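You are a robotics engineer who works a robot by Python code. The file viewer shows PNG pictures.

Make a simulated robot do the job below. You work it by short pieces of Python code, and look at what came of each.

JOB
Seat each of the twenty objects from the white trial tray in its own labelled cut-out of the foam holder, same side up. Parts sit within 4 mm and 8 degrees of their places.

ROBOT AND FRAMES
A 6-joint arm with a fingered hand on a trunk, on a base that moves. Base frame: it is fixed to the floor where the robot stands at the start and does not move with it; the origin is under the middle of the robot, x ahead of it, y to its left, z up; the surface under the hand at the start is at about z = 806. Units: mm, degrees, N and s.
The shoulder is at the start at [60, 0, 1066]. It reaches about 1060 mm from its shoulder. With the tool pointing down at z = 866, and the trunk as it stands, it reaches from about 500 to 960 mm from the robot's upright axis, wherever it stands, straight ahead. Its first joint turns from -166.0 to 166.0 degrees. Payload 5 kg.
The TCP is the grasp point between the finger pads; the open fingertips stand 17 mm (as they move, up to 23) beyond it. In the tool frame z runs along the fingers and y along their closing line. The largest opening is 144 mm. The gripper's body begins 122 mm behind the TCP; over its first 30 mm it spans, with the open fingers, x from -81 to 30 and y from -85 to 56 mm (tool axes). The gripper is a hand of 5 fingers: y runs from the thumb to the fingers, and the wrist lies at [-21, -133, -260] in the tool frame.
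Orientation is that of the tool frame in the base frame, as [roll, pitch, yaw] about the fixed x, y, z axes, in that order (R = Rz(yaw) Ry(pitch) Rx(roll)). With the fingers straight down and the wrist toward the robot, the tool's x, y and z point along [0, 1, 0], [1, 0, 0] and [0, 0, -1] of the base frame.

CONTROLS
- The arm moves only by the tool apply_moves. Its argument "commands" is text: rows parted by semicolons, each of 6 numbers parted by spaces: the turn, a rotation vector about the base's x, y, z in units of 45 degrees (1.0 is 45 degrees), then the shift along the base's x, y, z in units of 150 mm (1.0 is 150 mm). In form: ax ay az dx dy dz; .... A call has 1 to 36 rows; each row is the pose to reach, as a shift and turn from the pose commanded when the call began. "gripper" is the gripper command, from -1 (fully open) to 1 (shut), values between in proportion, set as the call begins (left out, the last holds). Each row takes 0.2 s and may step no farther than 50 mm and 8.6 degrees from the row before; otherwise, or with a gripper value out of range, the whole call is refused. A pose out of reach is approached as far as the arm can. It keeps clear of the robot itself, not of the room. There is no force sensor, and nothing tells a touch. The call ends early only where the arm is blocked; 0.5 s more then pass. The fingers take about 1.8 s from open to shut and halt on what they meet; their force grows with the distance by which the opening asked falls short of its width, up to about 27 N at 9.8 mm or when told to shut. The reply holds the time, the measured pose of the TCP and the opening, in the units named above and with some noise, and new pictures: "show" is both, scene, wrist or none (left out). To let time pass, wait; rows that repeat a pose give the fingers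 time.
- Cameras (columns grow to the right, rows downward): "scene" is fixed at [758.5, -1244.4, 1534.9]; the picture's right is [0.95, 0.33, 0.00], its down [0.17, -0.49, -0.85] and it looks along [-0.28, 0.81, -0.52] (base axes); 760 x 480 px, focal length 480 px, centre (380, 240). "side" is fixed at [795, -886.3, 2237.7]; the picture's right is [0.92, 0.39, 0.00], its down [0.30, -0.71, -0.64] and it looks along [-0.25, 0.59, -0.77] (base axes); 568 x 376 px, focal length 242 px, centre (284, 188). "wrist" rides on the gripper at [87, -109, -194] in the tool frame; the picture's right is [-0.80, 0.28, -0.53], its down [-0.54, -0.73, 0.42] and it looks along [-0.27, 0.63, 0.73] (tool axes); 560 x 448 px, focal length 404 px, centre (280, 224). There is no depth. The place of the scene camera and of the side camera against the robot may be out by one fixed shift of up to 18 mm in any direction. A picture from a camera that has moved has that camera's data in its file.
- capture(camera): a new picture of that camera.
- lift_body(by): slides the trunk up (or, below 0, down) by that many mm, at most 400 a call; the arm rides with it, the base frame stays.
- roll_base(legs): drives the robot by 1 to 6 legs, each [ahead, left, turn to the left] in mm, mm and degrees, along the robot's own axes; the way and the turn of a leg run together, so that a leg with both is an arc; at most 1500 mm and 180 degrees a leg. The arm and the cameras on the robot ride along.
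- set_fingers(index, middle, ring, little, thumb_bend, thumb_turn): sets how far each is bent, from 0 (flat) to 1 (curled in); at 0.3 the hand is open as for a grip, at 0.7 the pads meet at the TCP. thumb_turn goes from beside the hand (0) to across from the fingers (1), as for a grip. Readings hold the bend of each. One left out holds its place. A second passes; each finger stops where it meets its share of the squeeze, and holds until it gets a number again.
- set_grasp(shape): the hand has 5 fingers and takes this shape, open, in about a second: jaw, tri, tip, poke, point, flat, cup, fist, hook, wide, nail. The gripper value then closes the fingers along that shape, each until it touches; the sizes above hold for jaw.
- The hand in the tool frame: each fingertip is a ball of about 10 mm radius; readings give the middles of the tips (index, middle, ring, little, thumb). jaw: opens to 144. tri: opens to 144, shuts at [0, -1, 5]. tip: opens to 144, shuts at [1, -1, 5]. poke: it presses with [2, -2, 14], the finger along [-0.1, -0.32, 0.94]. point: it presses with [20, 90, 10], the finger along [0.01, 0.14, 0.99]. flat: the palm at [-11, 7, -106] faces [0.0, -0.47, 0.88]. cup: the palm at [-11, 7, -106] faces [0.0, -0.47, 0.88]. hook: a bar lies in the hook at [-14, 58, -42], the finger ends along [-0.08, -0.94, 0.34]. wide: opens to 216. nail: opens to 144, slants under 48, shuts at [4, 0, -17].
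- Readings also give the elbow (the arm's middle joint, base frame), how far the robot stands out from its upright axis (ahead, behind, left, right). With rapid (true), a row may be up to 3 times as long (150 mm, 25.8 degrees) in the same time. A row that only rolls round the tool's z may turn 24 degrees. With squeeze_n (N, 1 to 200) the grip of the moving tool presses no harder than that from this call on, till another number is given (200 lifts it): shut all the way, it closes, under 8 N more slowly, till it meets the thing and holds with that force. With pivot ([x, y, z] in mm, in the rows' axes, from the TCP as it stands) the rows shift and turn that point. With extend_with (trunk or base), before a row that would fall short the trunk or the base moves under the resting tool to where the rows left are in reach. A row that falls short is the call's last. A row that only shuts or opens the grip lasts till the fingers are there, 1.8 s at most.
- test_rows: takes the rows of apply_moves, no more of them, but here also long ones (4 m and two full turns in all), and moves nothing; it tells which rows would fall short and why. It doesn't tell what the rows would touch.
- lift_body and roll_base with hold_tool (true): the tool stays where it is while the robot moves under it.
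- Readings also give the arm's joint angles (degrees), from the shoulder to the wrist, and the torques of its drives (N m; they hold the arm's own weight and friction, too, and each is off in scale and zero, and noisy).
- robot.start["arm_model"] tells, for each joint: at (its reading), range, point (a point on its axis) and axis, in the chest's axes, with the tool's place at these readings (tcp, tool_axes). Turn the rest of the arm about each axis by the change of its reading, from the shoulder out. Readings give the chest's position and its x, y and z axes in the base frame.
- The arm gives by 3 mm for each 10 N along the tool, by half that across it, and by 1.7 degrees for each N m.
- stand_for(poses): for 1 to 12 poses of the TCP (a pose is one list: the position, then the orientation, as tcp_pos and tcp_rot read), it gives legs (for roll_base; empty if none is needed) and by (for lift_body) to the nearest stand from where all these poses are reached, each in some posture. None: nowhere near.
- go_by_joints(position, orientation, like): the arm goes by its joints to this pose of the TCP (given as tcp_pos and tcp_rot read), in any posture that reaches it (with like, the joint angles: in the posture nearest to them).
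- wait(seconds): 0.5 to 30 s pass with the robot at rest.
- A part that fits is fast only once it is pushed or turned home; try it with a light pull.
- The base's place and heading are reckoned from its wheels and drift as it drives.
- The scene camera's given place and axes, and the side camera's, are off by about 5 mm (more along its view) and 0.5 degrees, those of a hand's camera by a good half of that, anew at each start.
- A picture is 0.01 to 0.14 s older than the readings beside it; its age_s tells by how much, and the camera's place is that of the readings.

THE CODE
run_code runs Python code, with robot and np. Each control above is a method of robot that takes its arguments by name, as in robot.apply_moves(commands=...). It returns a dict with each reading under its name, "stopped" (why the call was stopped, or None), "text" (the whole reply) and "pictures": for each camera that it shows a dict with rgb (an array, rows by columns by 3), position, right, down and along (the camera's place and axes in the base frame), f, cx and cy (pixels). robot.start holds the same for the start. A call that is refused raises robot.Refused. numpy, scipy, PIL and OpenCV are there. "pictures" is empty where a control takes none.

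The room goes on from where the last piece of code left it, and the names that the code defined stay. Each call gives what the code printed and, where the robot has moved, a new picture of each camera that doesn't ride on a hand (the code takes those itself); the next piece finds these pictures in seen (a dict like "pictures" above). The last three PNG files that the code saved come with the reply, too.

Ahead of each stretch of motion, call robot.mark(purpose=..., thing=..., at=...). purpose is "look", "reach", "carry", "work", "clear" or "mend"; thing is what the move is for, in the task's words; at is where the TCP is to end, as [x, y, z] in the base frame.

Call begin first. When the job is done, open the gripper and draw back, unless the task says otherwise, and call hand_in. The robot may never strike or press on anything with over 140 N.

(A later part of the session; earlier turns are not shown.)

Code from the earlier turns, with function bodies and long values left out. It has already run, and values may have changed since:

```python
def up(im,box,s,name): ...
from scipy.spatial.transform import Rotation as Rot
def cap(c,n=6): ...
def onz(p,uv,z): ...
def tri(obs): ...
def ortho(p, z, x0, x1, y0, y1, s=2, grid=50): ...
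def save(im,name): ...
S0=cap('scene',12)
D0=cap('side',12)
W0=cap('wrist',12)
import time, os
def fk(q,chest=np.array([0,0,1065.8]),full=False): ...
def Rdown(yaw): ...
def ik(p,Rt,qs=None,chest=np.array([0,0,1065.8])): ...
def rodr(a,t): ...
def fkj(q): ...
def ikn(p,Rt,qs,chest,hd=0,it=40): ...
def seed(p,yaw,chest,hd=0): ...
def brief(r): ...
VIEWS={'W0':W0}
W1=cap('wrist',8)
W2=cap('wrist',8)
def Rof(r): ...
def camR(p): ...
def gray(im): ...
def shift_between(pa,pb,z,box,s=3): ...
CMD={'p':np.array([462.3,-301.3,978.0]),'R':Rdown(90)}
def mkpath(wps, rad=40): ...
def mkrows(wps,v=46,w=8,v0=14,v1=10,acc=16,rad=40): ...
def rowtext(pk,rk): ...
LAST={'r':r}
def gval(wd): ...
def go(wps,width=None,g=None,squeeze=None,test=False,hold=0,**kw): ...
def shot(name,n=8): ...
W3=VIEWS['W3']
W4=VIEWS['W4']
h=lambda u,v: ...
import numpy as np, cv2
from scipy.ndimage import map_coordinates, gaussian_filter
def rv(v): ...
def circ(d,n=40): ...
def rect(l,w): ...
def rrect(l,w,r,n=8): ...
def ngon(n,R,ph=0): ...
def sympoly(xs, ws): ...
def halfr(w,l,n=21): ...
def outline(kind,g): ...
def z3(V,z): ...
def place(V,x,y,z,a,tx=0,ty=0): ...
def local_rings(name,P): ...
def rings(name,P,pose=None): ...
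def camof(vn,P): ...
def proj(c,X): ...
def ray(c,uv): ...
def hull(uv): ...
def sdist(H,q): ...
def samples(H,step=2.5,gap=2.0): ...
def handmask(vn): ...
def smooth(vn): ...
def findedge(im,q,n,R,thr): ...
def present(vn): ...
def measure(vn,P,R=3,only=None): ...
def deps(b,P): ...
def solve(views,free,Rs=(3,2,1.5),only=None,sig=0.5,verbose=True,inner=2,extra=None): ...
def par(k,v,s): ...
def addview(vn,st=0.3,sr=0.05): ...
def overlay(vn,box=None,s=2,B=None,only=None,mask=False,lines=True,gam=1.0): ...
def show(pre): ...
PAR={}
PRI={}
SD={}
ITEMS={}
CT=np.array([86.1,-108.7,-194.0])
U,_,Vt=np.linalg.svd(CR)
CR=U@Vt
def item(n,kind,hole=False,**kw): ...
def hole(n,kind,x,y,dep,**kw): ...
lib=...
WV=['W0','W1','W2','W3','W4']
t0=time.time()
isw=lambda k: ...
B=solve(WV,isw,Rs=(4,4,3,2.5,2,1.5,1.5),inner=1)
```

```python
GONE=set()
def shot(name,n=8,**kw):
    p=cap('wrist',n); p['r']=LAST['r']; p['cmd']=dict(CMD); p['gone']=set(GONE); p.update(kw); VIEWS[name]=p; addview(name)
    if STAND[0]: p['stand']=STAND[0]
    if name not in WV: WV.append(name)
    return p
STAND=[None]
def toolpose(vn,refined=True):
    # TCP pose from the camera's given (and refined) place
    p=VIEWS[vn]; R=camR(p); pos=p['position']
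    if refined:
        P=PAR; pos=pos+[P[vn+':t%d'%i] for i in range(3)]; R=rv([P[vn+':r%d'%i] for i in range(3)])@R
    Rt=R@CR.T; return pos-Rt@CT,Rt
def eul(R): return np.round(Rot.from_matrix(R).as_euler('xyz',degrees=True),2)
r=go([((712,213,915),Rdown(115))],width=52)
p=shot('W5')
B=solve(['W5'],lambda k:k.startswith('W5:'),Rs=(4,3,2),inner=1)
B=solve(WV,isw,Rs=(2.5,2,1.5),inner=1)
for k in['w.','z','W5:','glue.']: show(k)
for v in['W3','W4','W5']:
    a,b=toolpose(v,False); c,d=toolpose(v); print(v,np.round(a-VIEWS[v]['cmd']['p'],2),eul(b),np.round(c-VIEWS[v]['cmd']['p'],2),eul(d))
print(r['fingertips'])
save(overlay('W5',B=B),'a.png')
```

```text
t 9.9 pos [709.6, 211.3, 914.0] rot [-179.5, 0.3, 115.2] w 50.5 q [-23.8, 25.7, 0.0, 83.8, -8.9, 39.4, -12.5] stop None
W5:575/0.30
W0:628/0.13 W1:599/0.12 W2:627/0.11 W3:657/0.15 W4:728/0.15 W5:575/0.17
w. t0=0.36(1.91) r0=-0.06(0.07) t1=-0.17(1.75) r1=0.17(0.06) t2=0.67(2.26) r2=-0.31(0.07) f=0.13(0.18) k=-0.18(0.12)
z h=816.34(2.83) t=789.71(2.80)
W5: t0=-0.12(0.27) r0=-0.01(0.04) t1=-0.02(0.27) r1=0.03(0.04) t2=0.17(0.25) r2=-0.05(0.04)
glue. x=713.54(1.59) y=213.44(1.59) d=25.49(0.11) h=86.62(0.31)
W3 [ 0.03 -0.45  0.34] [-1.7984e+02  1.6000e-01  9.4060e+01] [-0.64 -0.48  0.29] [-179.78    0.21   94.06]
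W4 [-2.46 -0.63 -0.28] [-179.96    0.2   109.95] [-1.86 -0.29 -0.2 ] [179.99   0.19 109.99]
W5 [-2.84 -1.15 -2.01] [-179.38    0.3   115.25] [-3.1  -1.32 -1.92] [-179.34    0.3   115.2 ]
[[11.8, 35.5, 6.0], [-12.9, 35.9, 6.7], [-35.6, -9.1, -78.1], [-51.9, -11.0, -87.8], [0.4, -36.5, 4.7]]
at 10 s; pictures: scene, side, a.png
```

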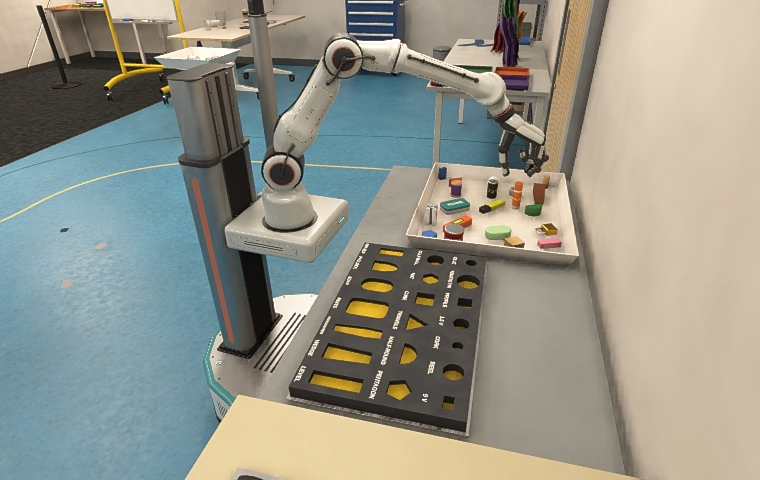

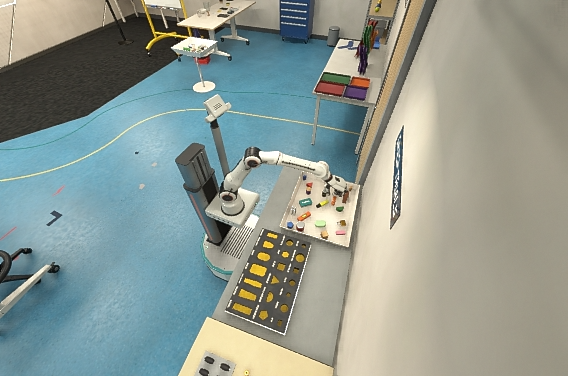

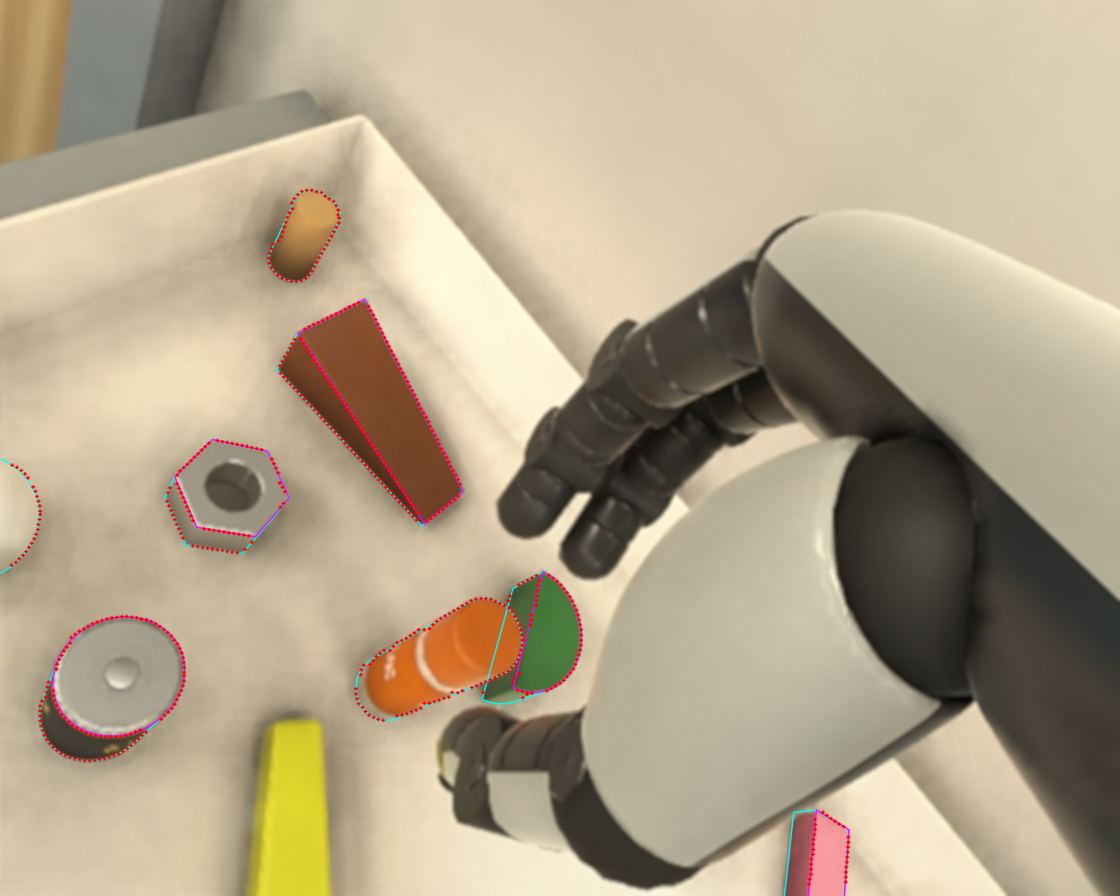

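```python
def tipoverlay(vn,box,s,a=None,rad=10,gam=0.6):
    p=VIEWS[vn]; c=camof(vn,PAR); tp,tR=toolpose(vn)
    if a is None: a=overlay(vn,box,s,gam=gam)
    for t in p['r']['fingertips']:
        X=tp+tR@np.array(t); sp=np.vstack([z3(circ(2*rad*np.cos(t),28),rad*np.sin(t)) for t in np.linspace(-1.5,1.5,21)])+X
        cv2.polylines(a,[(((hull(proj(c,sp))-box[:2])*s-.5)*16).round().astype(np.int32)],True,(0,255,0),1,cv2.LINE_AA,4)
    return a
save(tipoverlay('W5',np.array([190,200,350,430]),5),'a.png')
save(tipoverlay('W2',np.array([250,160,400,280]),5),'b.png')
```

```text
at 10 s; pictures: a.png, b.png
```

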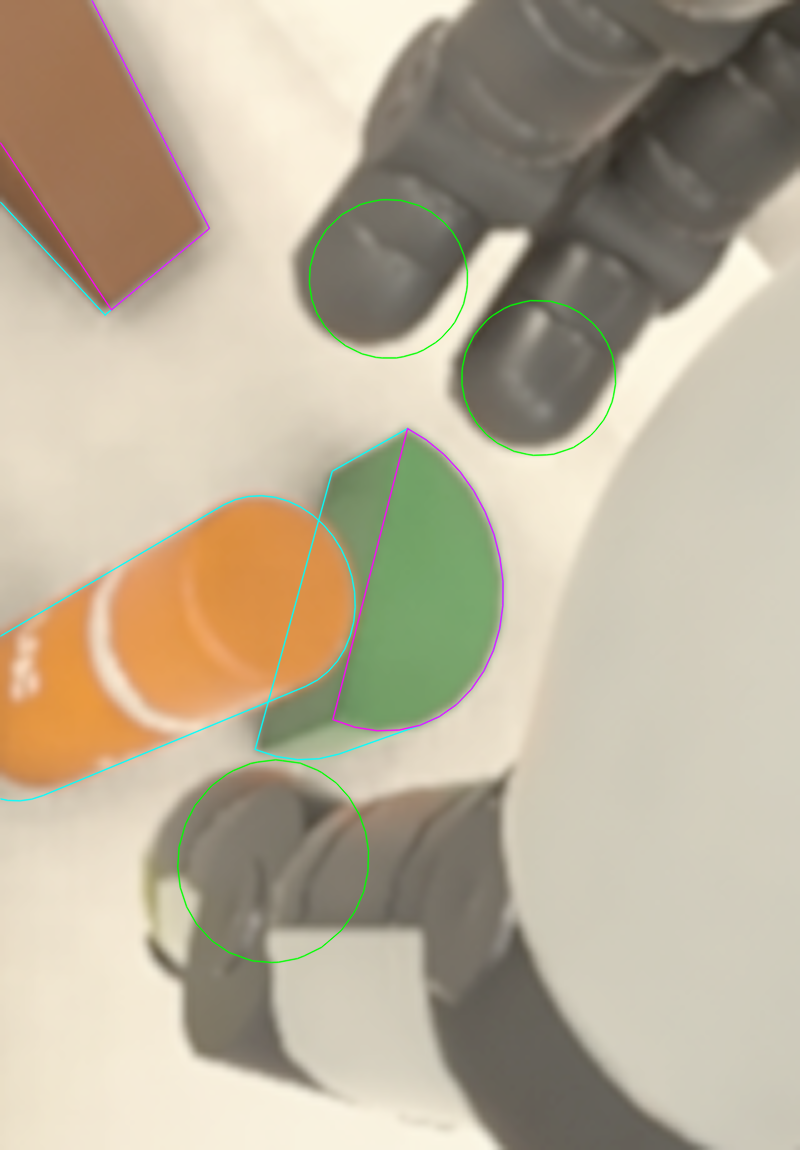

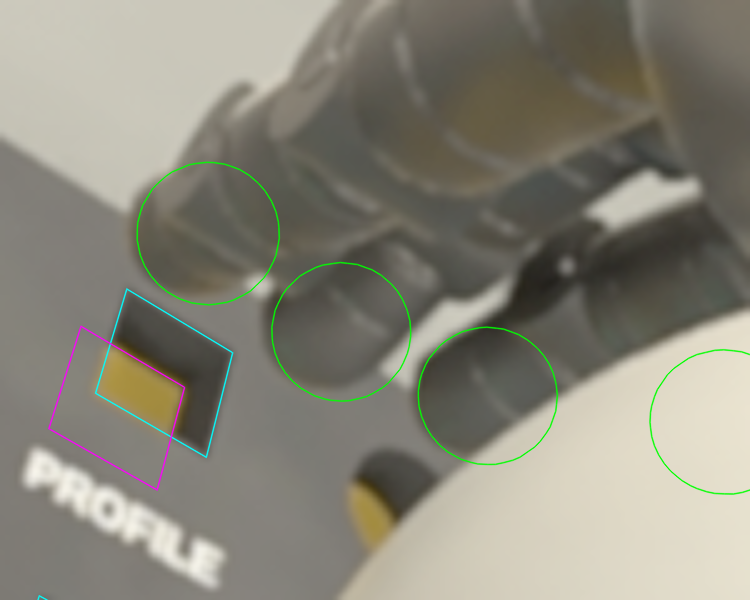

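```python
def toolcam(P):
    pos=CT+CR@[P['w.t0'],P['w.t1'],P['w.t2']]; R=CR@rv([P['w.r0'],P['w.r1'],P['w.r2']])
    return dict(position=pos,right=R[:,0],down=R[:,1],along=R[:,2],f=403.5*(1+P['w.f']/100),cx=280,cy=224,k=P['w.k']/100)
TIPUV=proj(toolcam(PAR),np.array([0,36,6.]))+[-2.6,-1.6]
EXTRA=[lambda P:(proj(toolcam(P),np.array([0,36,6.]))-TIPUV)/1.0]
B=solve(WV,isw,Rs=(1.5,1.5),inner=1,extra=EXTRA)
for k in['w.','z','glue.']: show(k)
def err(vn):
    p,R=toolpose(vn); c=VIEWS[vn]['cmd']; return p-c['p'],R@c['R'].T
def perr(vn):
    e,R=err(vn); print(vn,'err',np.round(e,2),np.round(Rot.from_matrix(R).as_rotvec(degrees=True),2))
def comp(p,R,vn):
    e,dR=err(vn); return (np.array(p,float)-e,dR.T@R)
Rg=Rdown(115); pg=np.array([PAR['glue.x'],PAR['glue.y'],PAR['zt']+52])-Rg@[-0.2,1.3,5]
print(pg)
robot.mark(purpose='reach',thing='glue stick',at=pg.round().tolist())
r=go([comp(pg+[0,0,40],Rg,'W5'),comp(pg,Rg,'W5')],v=25)
p=shot('W6')
B=solve(['W6'],lambda k:k.startswith('W6:'),Rs=(3,2,1.5),inner=1); perr('W5'); perr('W6')
tp,tR=toolpose('W6'); print('glue in tool',tR.T@(np.array([PAR['glue.x'],PAR['glue.y'],PAR['zt']+52])-tp),r['fingertips'])
save(tipoverlay('W6',np.array([0,0,560,448]),2,gam=1),'a.png')
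```

```text
W0:629/0.13 W1:596/0.13 W2:626/0.11 W3:656/0.16 W4:732/0.17 W5:576/0.14
w. t0=1.75(0.64) r0=-0.10(0.06) t1=0.44(0.67) r1=0.19(0.06) t2=0.13(1.95) r2=-0.26(0.05) f=0.14(0.18) k=-0.17(0.12)
z h=817.15(1.88) t=790.41(1.87)
glue. x=713.70(1.37) y=211.91(0.68) d=25.57(0.11) h=86.55(0.30)
[712.43462114 211.53910914 847.41290273]
t 11.1 pos [712.9, 212.6, 848.9] rot [179.6, -0.5, 114.8] w 50.5 q [-23.5, 29.0, 0.0, 88.7, -4.3, 28.5, -10.8] stop None
W6:633/0.25
W5 err [-3.16 -1.37 -1.94] [-0.56  0.48  0.2 ]
W6 err [-2.64 -0.75 -0.26] [0.03 0.17 0.08]
glue in tool [-0.58817497  0.50698922  6.68225964] [[11.8, 35.5, 6.0], [-12.9, 35.9, 6.7], [-35.6, -9.1, -78.1], [-51.9, -11.0, -87.8], [0.4, -36.5, 4.7]]
at 11 s; pictures: scene, side, a.png
```

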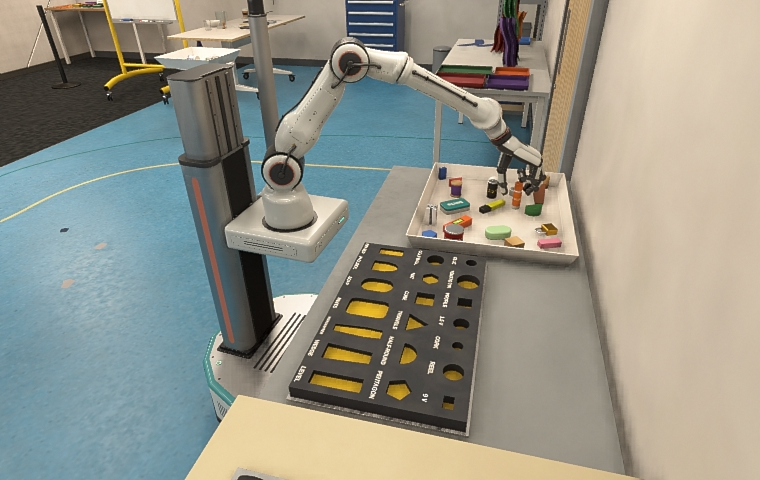

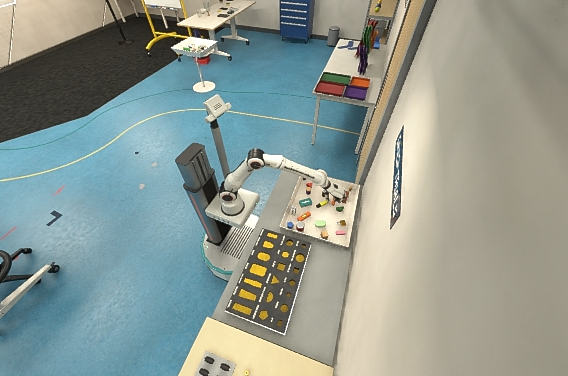

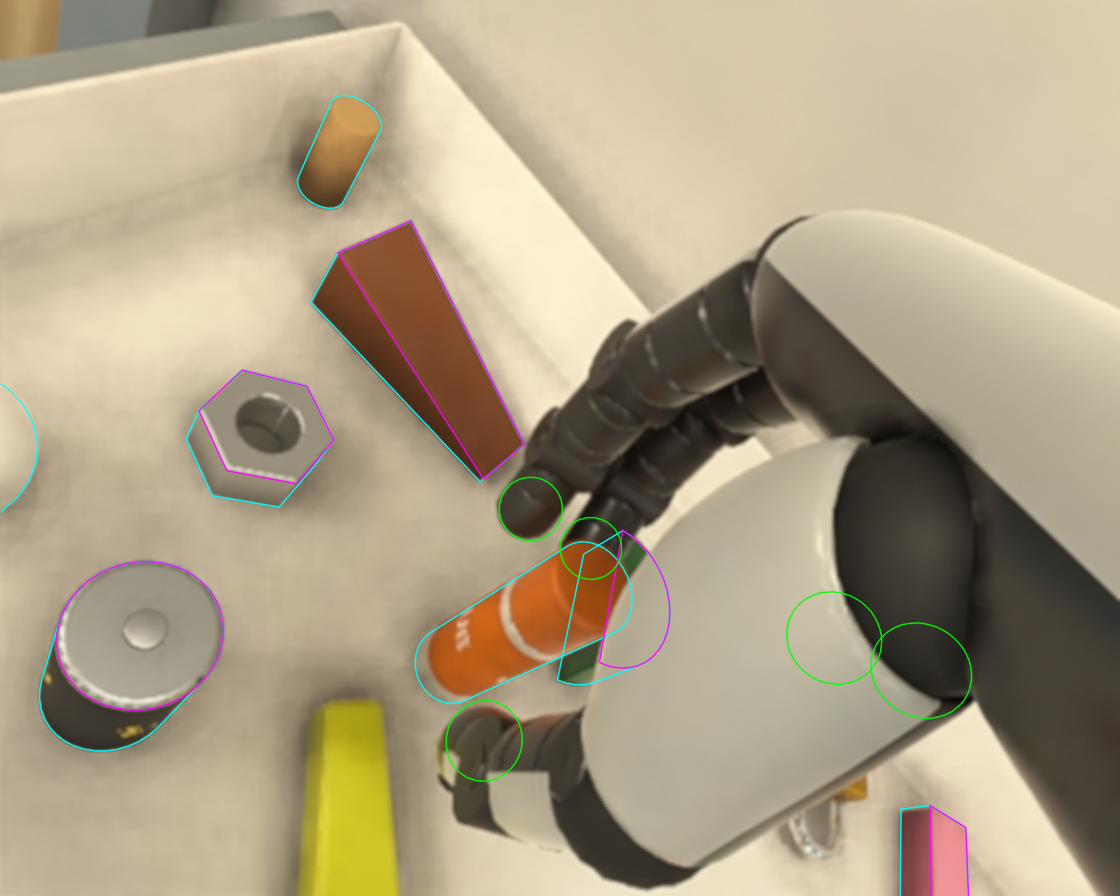

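```python
def grip(g=None,width=None,squeeze=None,n=1):
    a={'gripper':g if g is not None else gval(width)}
    if squeeze: a['squeeze_n']=squeeze
    r=robot.apply_moves(commands='; '.join(['0 0 0 0 0 0']*n),**a); LAST['r']=r; brief(r); print(r['fingertips'],r['bend']); return r
r=grip(g=1,squeeze=12)
def addpose(ps,x,y,z,a,tx=0,ty=0,s=(4,4,0.3,5,4,4)):
    for k,v,sg in zip(('x','y','z','a','tx','ty'),(x,y,z,a,tx,ty),s): par(ps+'.'+k,v,sg)
GONE.add('glue')
addpose('p7',PAR['glue.x'],PAR['glue.y'],PAR['zt'],0)
p=shot('W7',posed=[('glue','p7')],held='glue')
B=solve(['W7'],lambda k:k.startswith('W7:') or k.startswith('p7.'),Rs=(4,3,2,1.5),inner=1); perr('W7'); show('p7.'); show('glue.')
save(tipoverlay('W7',np.array([150,200,400,420]),4,a=overlay('W7',(150,200,400,420),4,B=B)),'a.png')
```

```text
t 13.0 pos [714.2, 211.4, 850.0] rot [179.6, -0.5, 114.8] w 16.9 q [-23.4, 29.1, 0.0, 88.7, -4.2, 28.5, -10.9] stop None
[[11.9, 17.0, 5.6], [-13.2, 20.1, 5.9], [-35.4, -10.1, -84.6], [-51.4, -10.1, -93.3], [-0.4, -19.9, 4.3]] [0.66, 0.65, 0.98, 1.0, 0.65, 1.0]
W7:583/0.25
W7 err [-2.68 -1.13 -0.68] [0.03 0.21 0.11]
p7. x=712.04(0.42) y=211.61(0.25) z=790.39(0.30) a=1.03(4.88) tx=0.80(0.63) ty=2.45(1.90)
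glue. x=713.70(1.37) y=211.91(0.68) d=25.57(0.11) h=86.55(0.30)
at 13 s; pictures: scene, side, a.png
```

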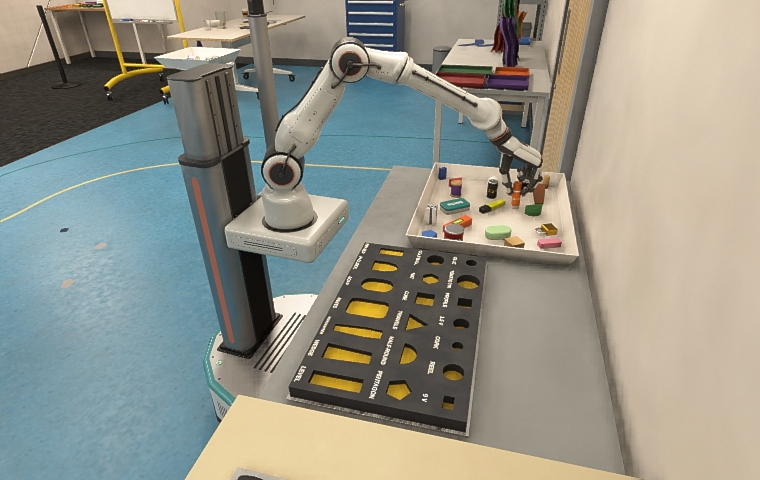

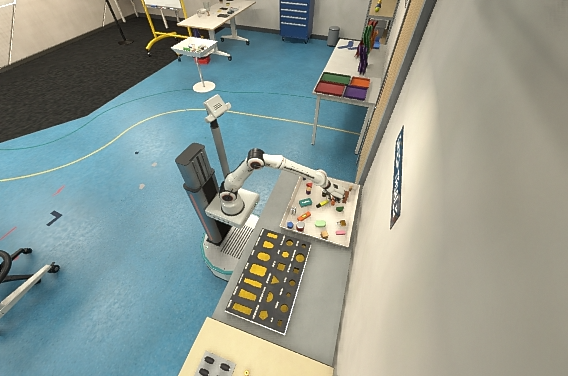

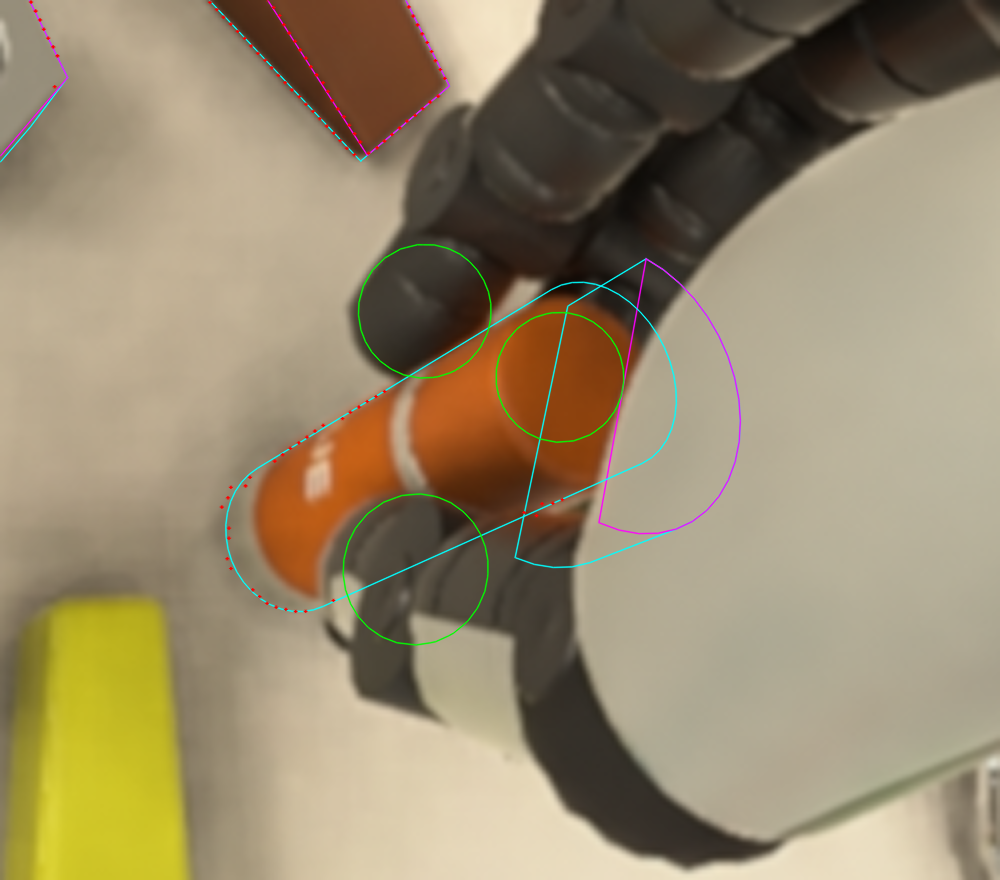

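```python
lib=lib.replace("def handmask(vn):\n    p=VIEWS[vn]\n    if 'mask' in p: return p['mask']","def handmask(vn,front=False):\n    p=VIEWS[vn]; key='fmask' if front else 'mask'\n    if key in p: return p[key]")
lib=lib.replace("if t[2]>-40:","if t[2]>-40 and not front:").replace("p['mask']=m; return m","p[key]=m; return m")
lib=lib.replace("ok&=m[np.clip","ok&=(handmask(vn,True) if n==VIEWS[vn].get('held') else m)[np.clip")
open('lib.py','w').write(lib); exec(lib)
B=solve(['W7'],lambda k:k.startswith('W7:') or k.startswith('p7.'),Rs=(4,3,2,1.5),inner=1); show('p7.')
def posemat(ps):
    P=PAR; R=rv([P[ps+'.tx'],P[ps+'.ty'],0])@rv([0,0,P[ps+'.a']]); return np.array([P[ps+'.x'],P[ps+'.y'],P[ps+'.z']]),R
def inhand(vn,ps):
    tp,tR=toolpose(vn); o,R=posemat(ps); return tR.T@(o-tp),tR.T@R
IH=inhand('W7','p7'); print(IH)
def hole_xyz(n,dz): return np.array([PAR['h_'+n+'.x'],PAR['h_'+n+'.y'],PAR['zh']+dz])
E0=np.array([-1.5,-0.7,-0.5])
Rp=Rdown(90); ph=hole_xyz('glue',12)-Rp@IH[0]; print(ph)
robot.mark(purpose='carry',thing='glue stick',at=(ph-[0,0,33]).round().tolist())
p0=CMD['p'].copy()
r=go([(p0+[0,0,78],Rdown(115),35),([*(ph-E0)[:2],928],Rp,30),(ph-E0,Rp)],v0=10,v1=7)
print(r['fingertips'])
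def heldshot(vn,n,ih,s=(3,3,0.7,4,3,3)):
    p=shot(vn,held=n); ps='p'+vn; tp,tR=toolpose(vn,False); o=tp+tR@ih[0]; R=tR@ih[1]
    zc=R[:,2]; ax=np.cross([0,0,1],zc); ax=ax/max(np.linalg.norm(ax),1e-9)*np.degrees(np.arccos(np.clip(zc[2],-1,1))); Rz=rv(ax).T@R
    addpose(ps,*o,np.degrees(np.arctan2(Rz[1,0],Rz[0,0])),ax[0],ax[1],s); p['posed']=[(n,ps)]
    B=solve([vn],lambda k:k.startswith(vn+':') or k.startswith(ps+'.'),Rs=(4,3,2,1.5,1.5),inner=1); perr(vn); show(ps+'.')
    return B
B=heldshot('W8','glue',IH); show('h_glue.'); print(inhand('W8','pW8'))
save(overlay('W8',B=B),'a.png'); save(overlay('W8',(150,230,350,400),5,B=B,gam=0.7),'b.png')
```

```text
W7:614/0.25
p7. x=712.26(0.32) y=211.34(0.17) z=790.44(0.29) a=0.27(4.76) tx=0.42(0.18) ty=2.33(0.45)
(array([-0.57422605, -1.2595394 , 58.21543436]), array([[-0.41654373,  0.90896068, -0.01678707],
       [ 0.90796834,  0.41687451,  0.04253393],
       [ 0.04565977,  0.00247512, -0.99895398]]))
[ 637.74597313 -191.29248082  887.36373774]
t 16.8 pos [637.7, -190.9, 887.8] rot [-179.8, -0.1, 90.2] w 17.3 q [14.2, 7.5, 0.0, 112.6, 13.1, 29.4, -37.7] stop None
[[12.9, 16.0, 6.3], [-13.0, 18.5, 5.7], [-35.8, -6.0, -92.6], [-52.0, -8.3, -100.0], [1.1, -20.1, 4.3]]
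W8:352/0.32
W8 err [-0.97 -1.29 -0.65] [0.09 0.14 0.15]
pW8. x=635.77(0.26) y=-192.64(0.22) z=829.58(0.64) a=-23.78(3.61) tx=1.23(0.23) ty=4.07(0.33)
h_glue. x=636.49(1.36) y=-191.87(0.85) dep=21.62(0.32) d=27.87(0.17)
(array([-0.83889292, -2.36353451, 57.63927386]), array([[-0.40492891,  0.91412939, -0.02000089],
       [ 0.91159836,  0.40530973,  0.06864733],
       [ 0.0708591 ,  0.00956451, -0.99744048]]))
at 17 s; pictures: scene, side, a.png, b.png
```

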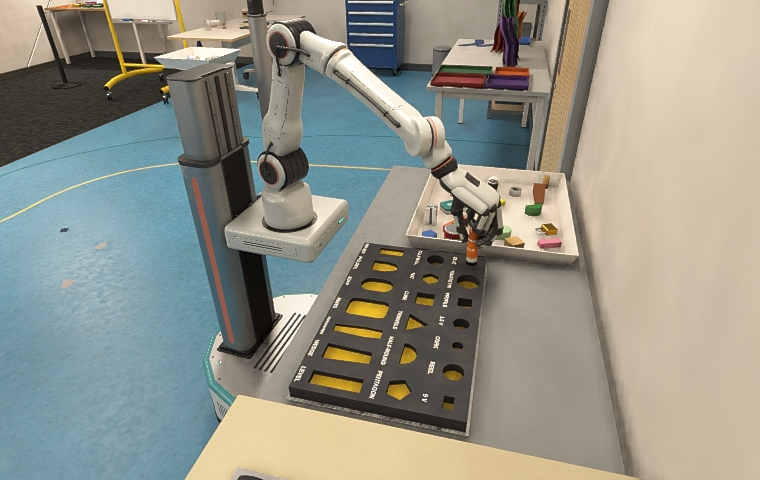

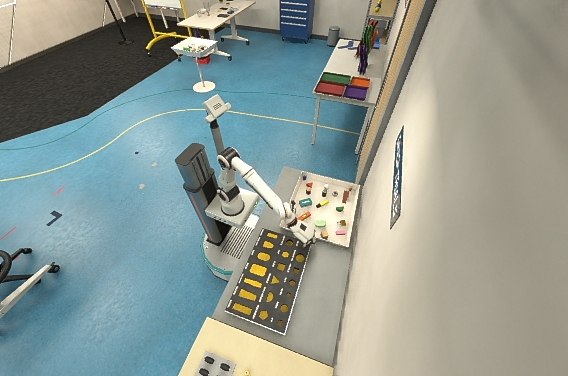

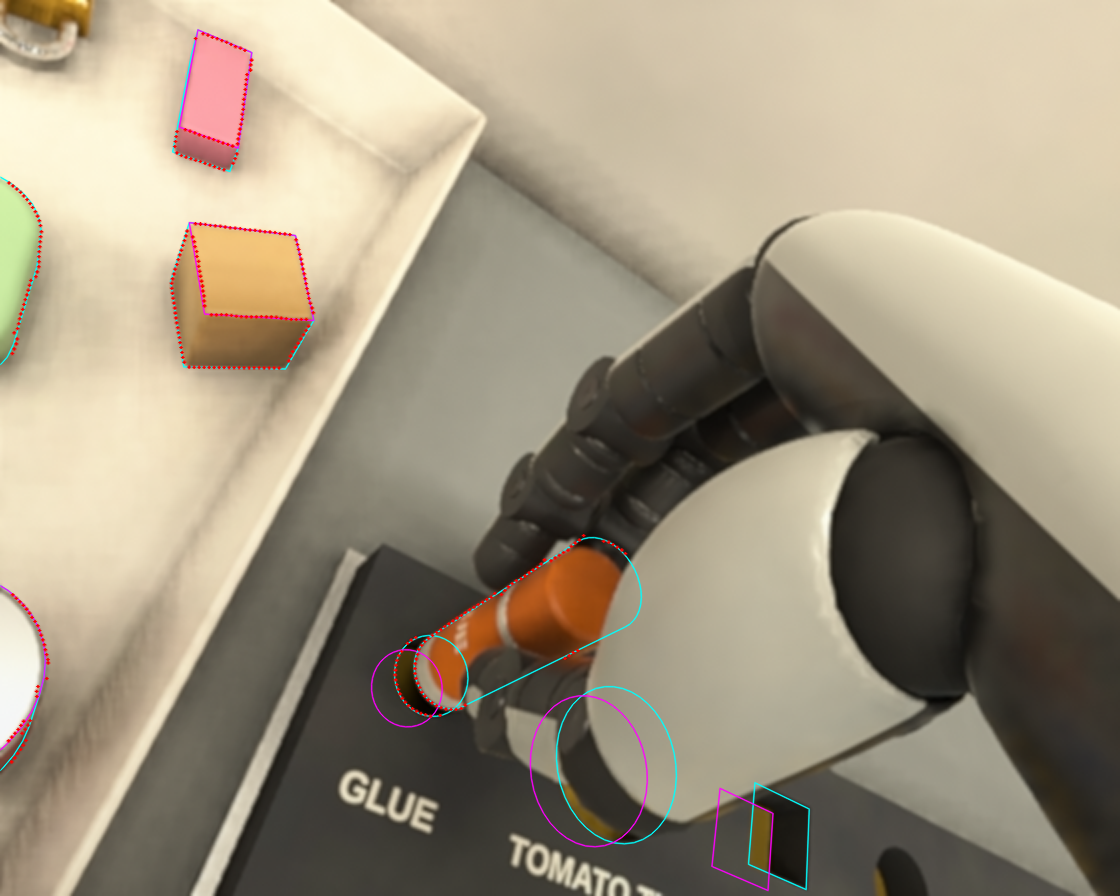

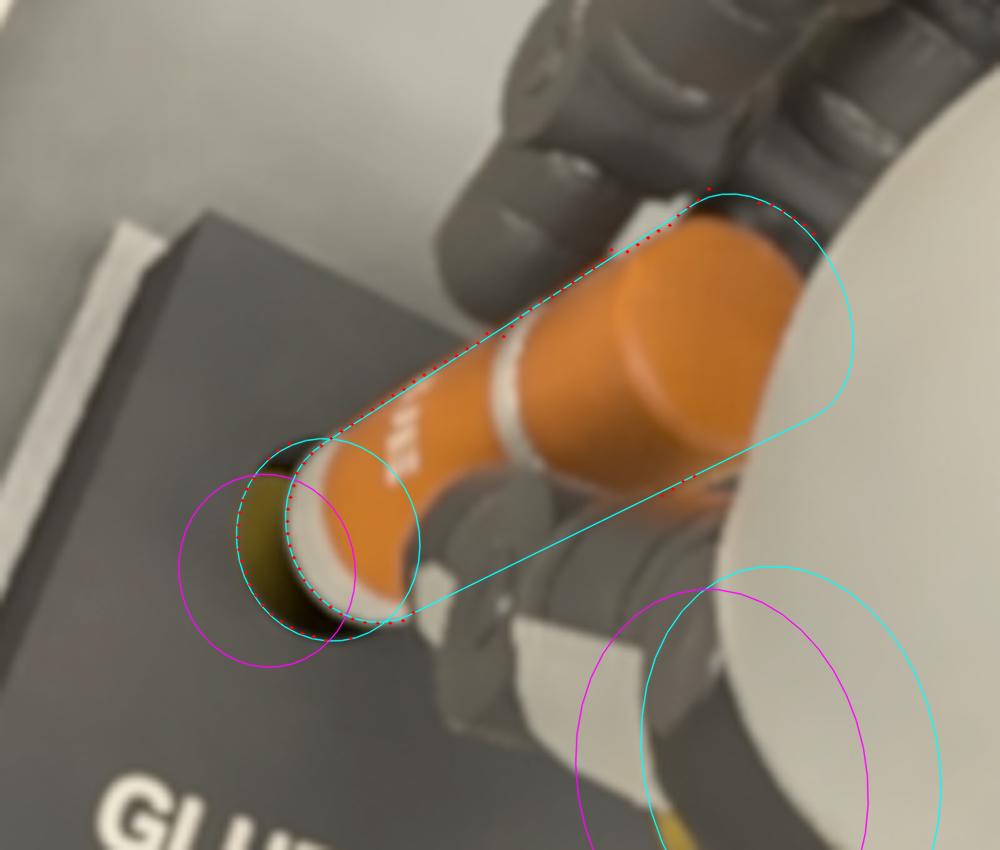

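```python
for ps in['p7','pW8']:
    par(ps+'.tx',0,3); par(ps+'.ty',0,3)
par('glue.b',1.0,1)
B=solve(['W7','W8'],lambda k:k.startswith('W7:') or k.startswith('W8:') or k.startswith('p7.') or k.startswith('pW8.'),Rs=(7,5,3,2,1.5),inner=1); show('p7.');show('pW8.')
B=solve(WV,isw,Rs=(2,1.5,1.5),inner=1,extra=EXTRA)
for k in['w.','z','phi','glue.','h_glue.','p7.','pW8.']: show(k)
a=np.hstack([overlay('W8',(180,250,330,380),4,B=B,gam=0.7),overlay('W6',(180,250,330,380),4,B=B,gam=0.7)]); save(a,'a.png')
# scene camera
S0['hide']=[]
sel=lambda k:k.startswith('s.') and k[2] in 'tr'
# coarse start from hand-picked hole centres
uvS={'glue':(275+982/5,230+164/5),'golf':(275+802/5,230+150/5),'tin':(275+966/5,230+260/5),'cube':(275+750/5,230+346/5),'eraser':(275+583/5,230+112/5),'profile':(275+949/5,230+363/5),'soap':(275+511/5,230+275/5)}
ex=[lambda P:np.concatenate([proj(camof('S0',P),hole_xyz(n,0))-uv for n,uv in uvS.items()])/0.7]
solve([],sel,Rs=(1,1,1),extra=ex); show('s.'); print(np.round(ex[0](PAR)*.7,1))
B=solve(['S0'],sel,Rs=(2,1.5,1.5)); show('s.')
save(ortho(camof('S0',PAR),PAR['zh'],360,740,-740,-380,3.0,20),'b.png')
```

```text
W7:614/0.24 W8:352/0.40
p7. x=717.82(0.20) y=210.41(0.14) z=790.41(0.30) a=-3.03(3.77) tx=-0.73(0.14) ty=-4.64(0.17)
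pW8. x=636.08(0.28) y=-192.74(0.22) z=829.52(0.67) a=-27.40(3.41) tx=-0.63(0.18) ty=0.86(0.24)
W0:636/0.12 W1:602/0.12 W2:638/0.10 W3:654/0.18 W4:728/0.17 W5:574/0.17 W6:627/0.17 W7:607/0.16 W8:346/0.33
w. t0=1.47(0.57) r0=-0.13(0.05) t1=0.65(0.57) r1=0.17(0.04) t2=4.06(1.21) r2=-0.23(0.04) f=-0.12(0.12) k=-0.04(0.11)
z h=813.82(1.12) t=786.78(1.09)
phi =4.43(0.15)
glue. x=716.71(0.93) y=212.18(0.60) d=26.38(0.12) h=86.46(0.54) b=0.04(0.44)
h_glue. x=638.75(0.89) y=-192.52(0.69) dep=21.78(0.31) d=27.83(0.15)
p7. x=719.55(0.74) y=210.45(0.62) z=790.48(0.30) a=0.53(4.29) tx=-1.17(0.20) ty=-6.39(0.39)
pW8. x=637.52(0.76) y=-193.25(0.69) z=829.33(0.67) a=-24.69(3.53) tx=-1.96(0.31) ty=-0.74(0.39)

s. t0=-5.40(8.00) r0=-0.19(0.38) t1=8.30(8.15) r1=-0.09(0.37) t2=6.27(7.19) r2=0.69(0.34) f=0.00(0.00) k=0.00(0.00)
[-0.1  0.4  0.2  0.2 -0.1 -0.3 -0.2 -0.3 -0.1 -0.4 -0.1  0.5  0.3 -0.1]
S0:242/0.18
s. t0=-4.05(4.68) r0=0.01(0.15) t1=12.16(3.40) r1=-0.13(0.22) t2=7.50(3.10) r2=0.85(0.07) f=0.00(0.00) k=0.00(0.00)
at 17 s; pictures: a.png, b.png
```

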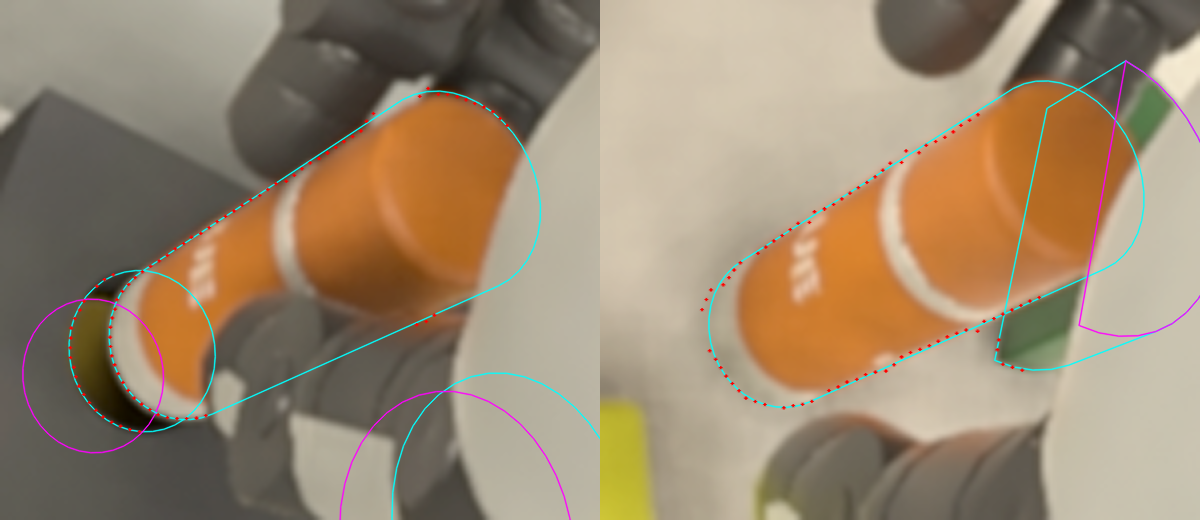

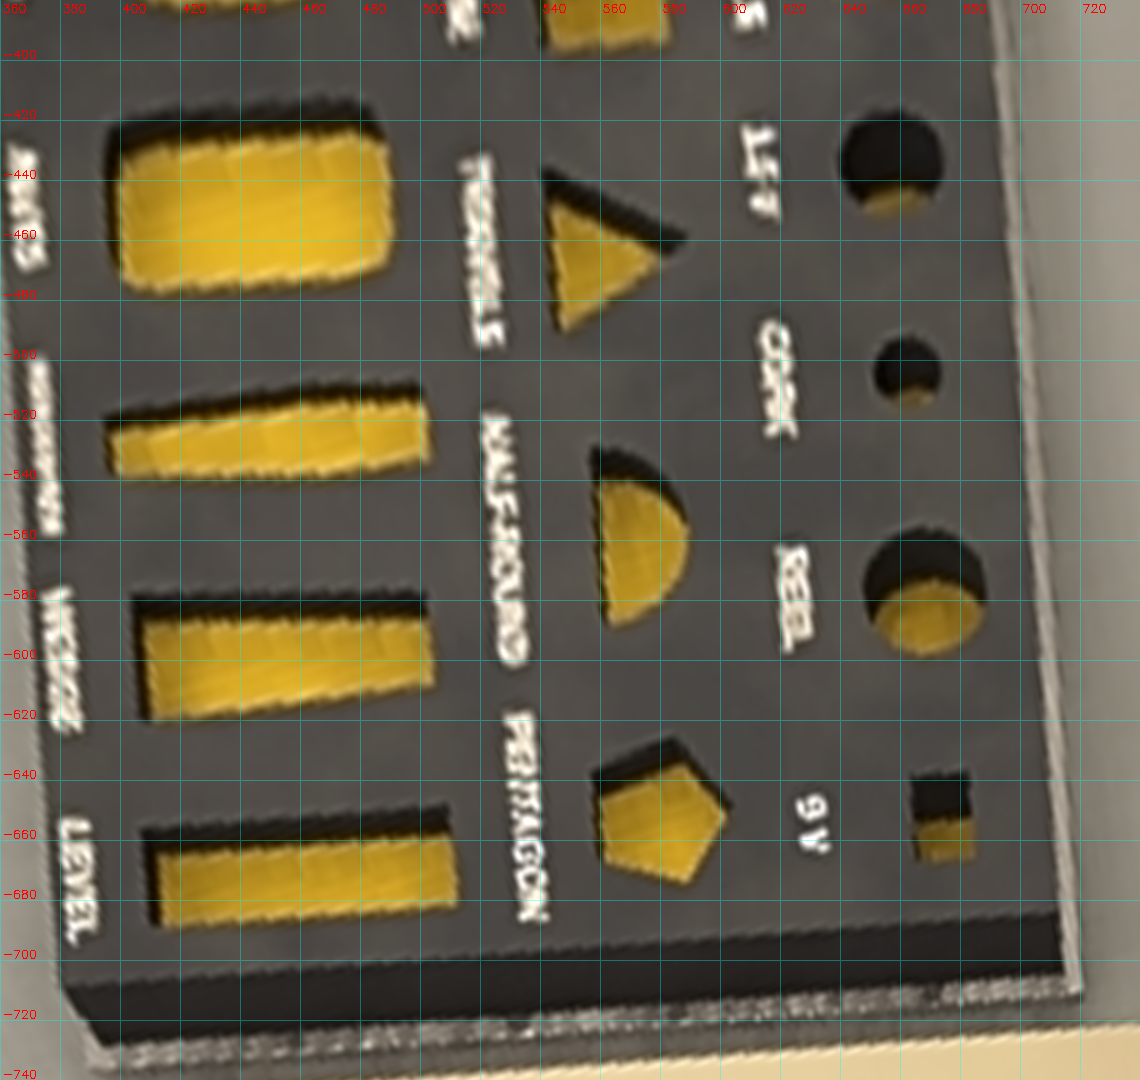

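```python
hole('mints','rrect',443,-446,8,l=94,w=58,r=12)
hole('hl','hl',449,-526,6,l=107,xm=15,w=20,wm=29,w2=26)
hole('wedge','trap',454,-596,8,l=98,w=43,w2=31)
hole('level','rect',460,-669,9,l=102,w=32)
hole('tri','tri',558,-462,10,R=32)
hole('half','half',574,-558,10,w=60,l=30)
hole('pent','pent',578,-650,10,R=26)
hole('bat','circ',657,-435,22,d=36)
hole('cork','circ',662,-504,16,d=23)
hole('reel','circ',668,-577,16,d=42)
hole('v9','rect',674,-653,18,l=20,w=29)
PAR.pop('glue.b'); PAR['glue.d']=25.5
for v in['W7','W8']: VIEWS[v]['skip']={'glue'}
VIEWS['S0']['wt']=0.5
isg=lambda k:not(k.startswith('d.') or k.startswith('p') and (k[1] in 'W0123456789'))
par('s.f',0,0.3); par('w.f',0,0.3); par('s.k',0,1); par('w.k',0,0.3)
B=solve(['S0'],lambda k:k.startswith('h_') and k.split('.')[0][2:] in('mints','hl','wedge','level','tri','half','pent','bat','cork','reel','v9'),Rs=(2,1.5,1.5),inner=1)
B=solve(WV+['S0'],isg,Rs=(2,1.5,1.5),inner=1,extra=EXTRA)
for k in['w.','s.','z','phi','glue.']+[v+':' for v in WV]+[n+'.' for n in ITEMS if n.startswith('h_')]: show(k)
save(overlay('S0',(280,235,500,440),5,B=B),'a.png')
```

```text
S0:753/0.08
W0:674/0.11 W1:648/0.13 W2:715/0.10 W3:712/0.16 W4:730/0.17 W5:580/0.15 W6:633/0.15 W7:545/0.13 W8:309/0.25 S0:752/0.09
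w. t0=2.09(0.60) r0=-0.14(0.05) t1=0.05(0.62) r1=0.15(0.04) t2=1.91(1.62) r2=-0.23(0.04) f=-0.11(0.11) k=-0.06(0.09)
s. t0=-7.14(2.61) r0=0.03(0.15) t1=11.00(3.67) r1=0.00(0.12) t2=9.92(4.19) r2=0.73(0.09) f=0.08(0.29) k=-0.03(0.97)
z h=816.06(1.55) t=789.23(1.56)
phi =4.43(0.12)
glue. x=715.38(1.09) y=212.24(0.60) d=25.67(0.08) h=86.89(0.27)
W0: t0=0.01(0.30) r0=0.03(0.03) t1=0.00(0.30) r1=0.05(0.03) t2=-0.48(0.22) r2=0.00(0.05)
W1: t0=0.42(0.23) r0=0.02(0.03) t1=0.31(0.24) r1=-0.02(0.03) t2=-0.20(0.23) r2=0.07(0.03)
W2: t0=-0.19(0.22) r0=-0.06(0.03) t1=-0.57(0.22) r1=-0.12(0.03) t2=0.74(0.21) r2=-0.05(0.03)
W3: t0=-0.19(0.20) r0=-0.09(0.03) t1=0.46(0.21) r1=0.04(0.03) t2=-0.04(0.22) r2=0.01(0.03)
W4: t0=0.76(0.22) r0=0.04(0.03) t1=0.31(0.23) r1=-0.06(0.03) t2=0.08(0.24) r2=0.02(0.03)
W5: t0=0.55(0.20) r0=-0.05(0.03) t1=0.32(0.19) r1=0.04(0.03) t2=0.23(0.20) r2=-0.06(0.03)
W6: t0=-0.16(0.18) r0=-0.02(0.03) t1=-0.25(0.18) r1=0.05(0.03) t2=-0.08(0.19) r2=-0.01(0.03)
W7: t0=-0.97(0.18) r0=0.04(0.03) t1=-0.05(0.18) r1=0.02(0.03) t2=-0.10(0.19) r2=0.04(0.03)
W8: t0=-0.28(0.22) r0=0.04(0.03) t1=-0.46(0.22) r1=-0.00(0.04) t2=-0.16(0.22) r2=-0.01(0.03)
h_eraser. x=423.33(0.91) y=-204.79(0.84) dep=5.77(0.88) l=65.17(0.30) w=26.65(1.03)
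h_padlock. x=428.75(0.92) y=-274.97(0.71) dep=7.41(0.64) l=65.65(0.28) w=43.22(0.20) x2=3.12(0.52) x1=24.45(0.67) w1=30.92(0.59) w2=13.32(1.08)
h_soap. x=435.44(0.97) y=-355.78(0.75) dep=10.21(0.30) l=79.25(0.59) w=49.04(0.16) r=21.00(4.00)
h_golf. x=546.12(0.96) y=-206.91(0.70) dep=21.78(0.23) d=45.15(0.11)
h_nut. x=552.62(0.98) y=-290.74(0.74) dep=8.51(0.31) R=22.45(0.09)
h_cube. x=558.95(1.00) y=-373.16(0.79) dep=13.87(0.27) l=42.94(0.14)
h_glue. x=637.76(1.01) y=-192.01(0.72) dep=21.71(0.31) d=27.85(0.14)
h_tin. x=643.91(1.04) y=-274.74(0.76) dep=18.95(0.22) d=56.46(0.14)
h_profile. x=650.79(1.07) y=-359.55(0.82) dep=21.78(0.42) l=32.10(0.22)
h_mints. x=442.61(1.46) y=-445.26(1.72) dep=8.55(2.42) l=93.95(2.09) w=57.29(2.88) r=14.01(2.36)
h_hl. x=448.57(2.34) y=-524.01(1.57) dep=6.00(4.00) l=106.93(3.85) xm=15.15(3.80) w=20.22(2.79) wm=29.64(2.86) w2=24.98(2.90)
h_wedge. x=454.07(2.34) y=-595.21(1.07) dep=10.02(0.56) l=98.01(3.90) w=43.04(1.06) w2=30.76(0.93)
h_level. x=459.54(1.35) y=-668.09(1.14) dep=11.05(0.52) l=102.56(1.06) w=32.99(0.43)
h_tri. x=558.44(1.09) y=-461.41(0.95) dep=10.94(0.84) R=33.12(0.57)
h_half. x=573.41(1.17) y=-556.85(1.10) dep=10.46(1.29) w=58.81(1.15) l=29.80(1.08)
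h_pent. x=578.02(1.12) y=-649.52(1.09) dep=10.45(0.26) R=25.83(0.18)
h_bat. x=656.52(1.08) y=-433.78(0.90) dep=22.43(0.31) d=34.89(0.24)
h_cork. x=661.49(1.14) y=-502.95(1.03) dep=16.00(4.00) d=21.71(0.45)
h_reel. x=667.04(1.16) y=-575.54(1.08) dep=18.09(0.33) d=40.47(0.35)
h_v9. x=672.88(1.34) y=-651.25(1.27) dep=18.35(1.25) l=19.51(1.13) w=28.76(1.02)
at 17 s; pictures: a.png
```

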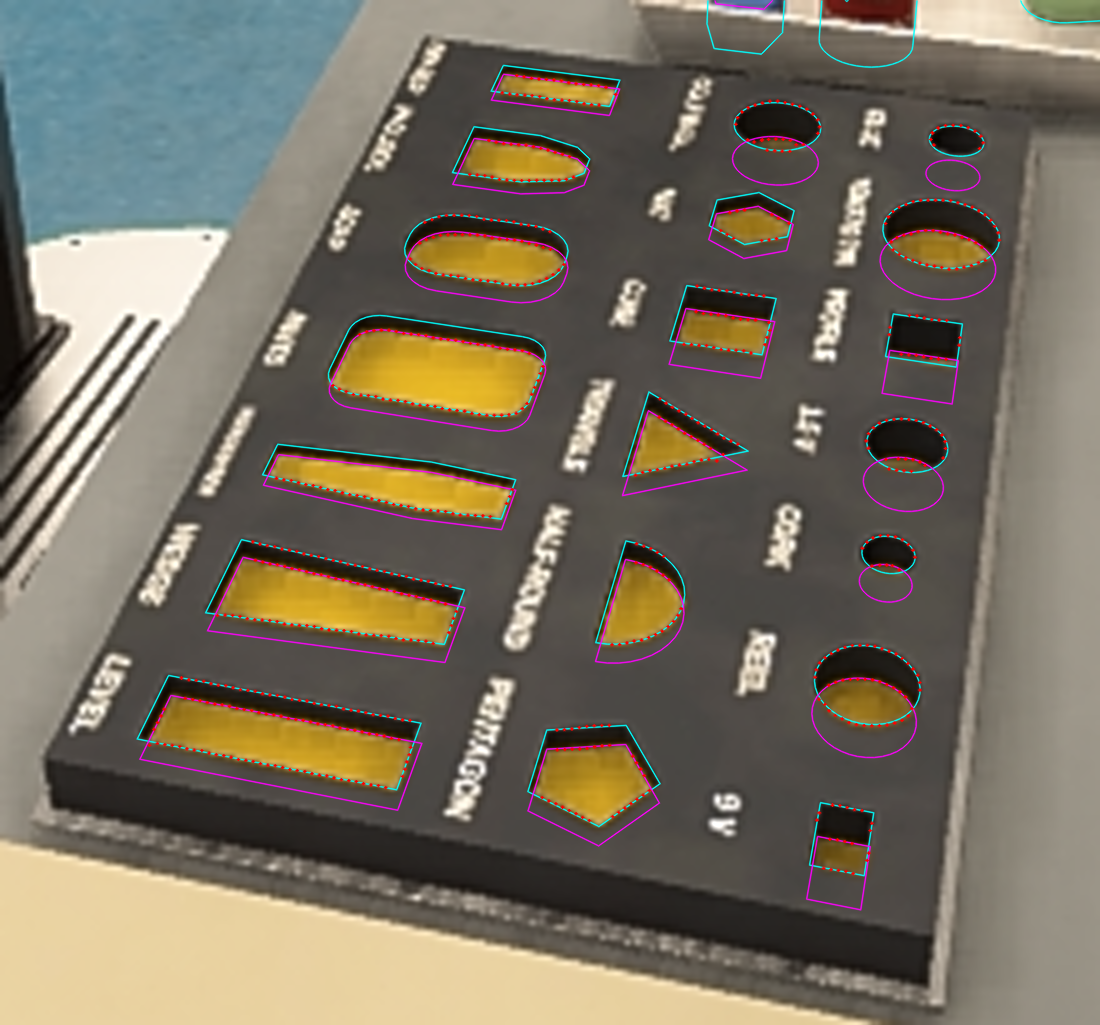

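```python
zb=PAR['zt']+toolpose('W8')[0][2]-toolpose('W7')[0][2]; print(zb)
tp=toolpose('W8')[0]
addpose('pW8',tp[0],tp[1],zb,0,0,0,(3,3,0.5,1,3,3))
VIEWS['W8']['skip']=set()
B=solve(['W8'],lambda k:k.startswith('W8:') or k.startswith('pW8.'),Rs=(7,5,3,2,1.5),inner=1); show('pW8.')
def sceneshot(vn,src,n=4):
    p=cap('scene',n); p['cam']='s'; p['gone']=set(GONE); p['wt']=0.5
    if src: p['posed']=VIEWS[src].get('posed',[]); p['held']=VIEWS[src].get('held')
    VIEWS[vn]=p; return p
sceneshot('S8','W8')
c=proj(camof('S8',PAR),hole_xyz('glue',25))
a=overlay('S8',(c[0]-30,c[1]-35,c[0]+30,c[1]+25),10,only=['glue','h_glue']); b=overlay('S8',(c[0]-30,c[1]-35,c[0]+30,c[1]+25),10,lines=False)
save(np.hstack([a,b]),'a.png'); save(overlay('W8',(180,250,330,380),6,B=B,gam=0.7),'b.png'); show('h_glue.')
```

```text
827.5827691952778
W8:377/0.35
pW8. x=637.72(0.22) y=-193.36(0.18) z=827.73(0.48) a=-0.25(0.99) tx=-1.12(0.16) ty=0.33(0.20)
h_glue. x=637.76(1.01) y=-192.01(0.72) dep=21.71(0.31) d=27.85(0.14)
at 17 s; pictures: a.png, b.png
```

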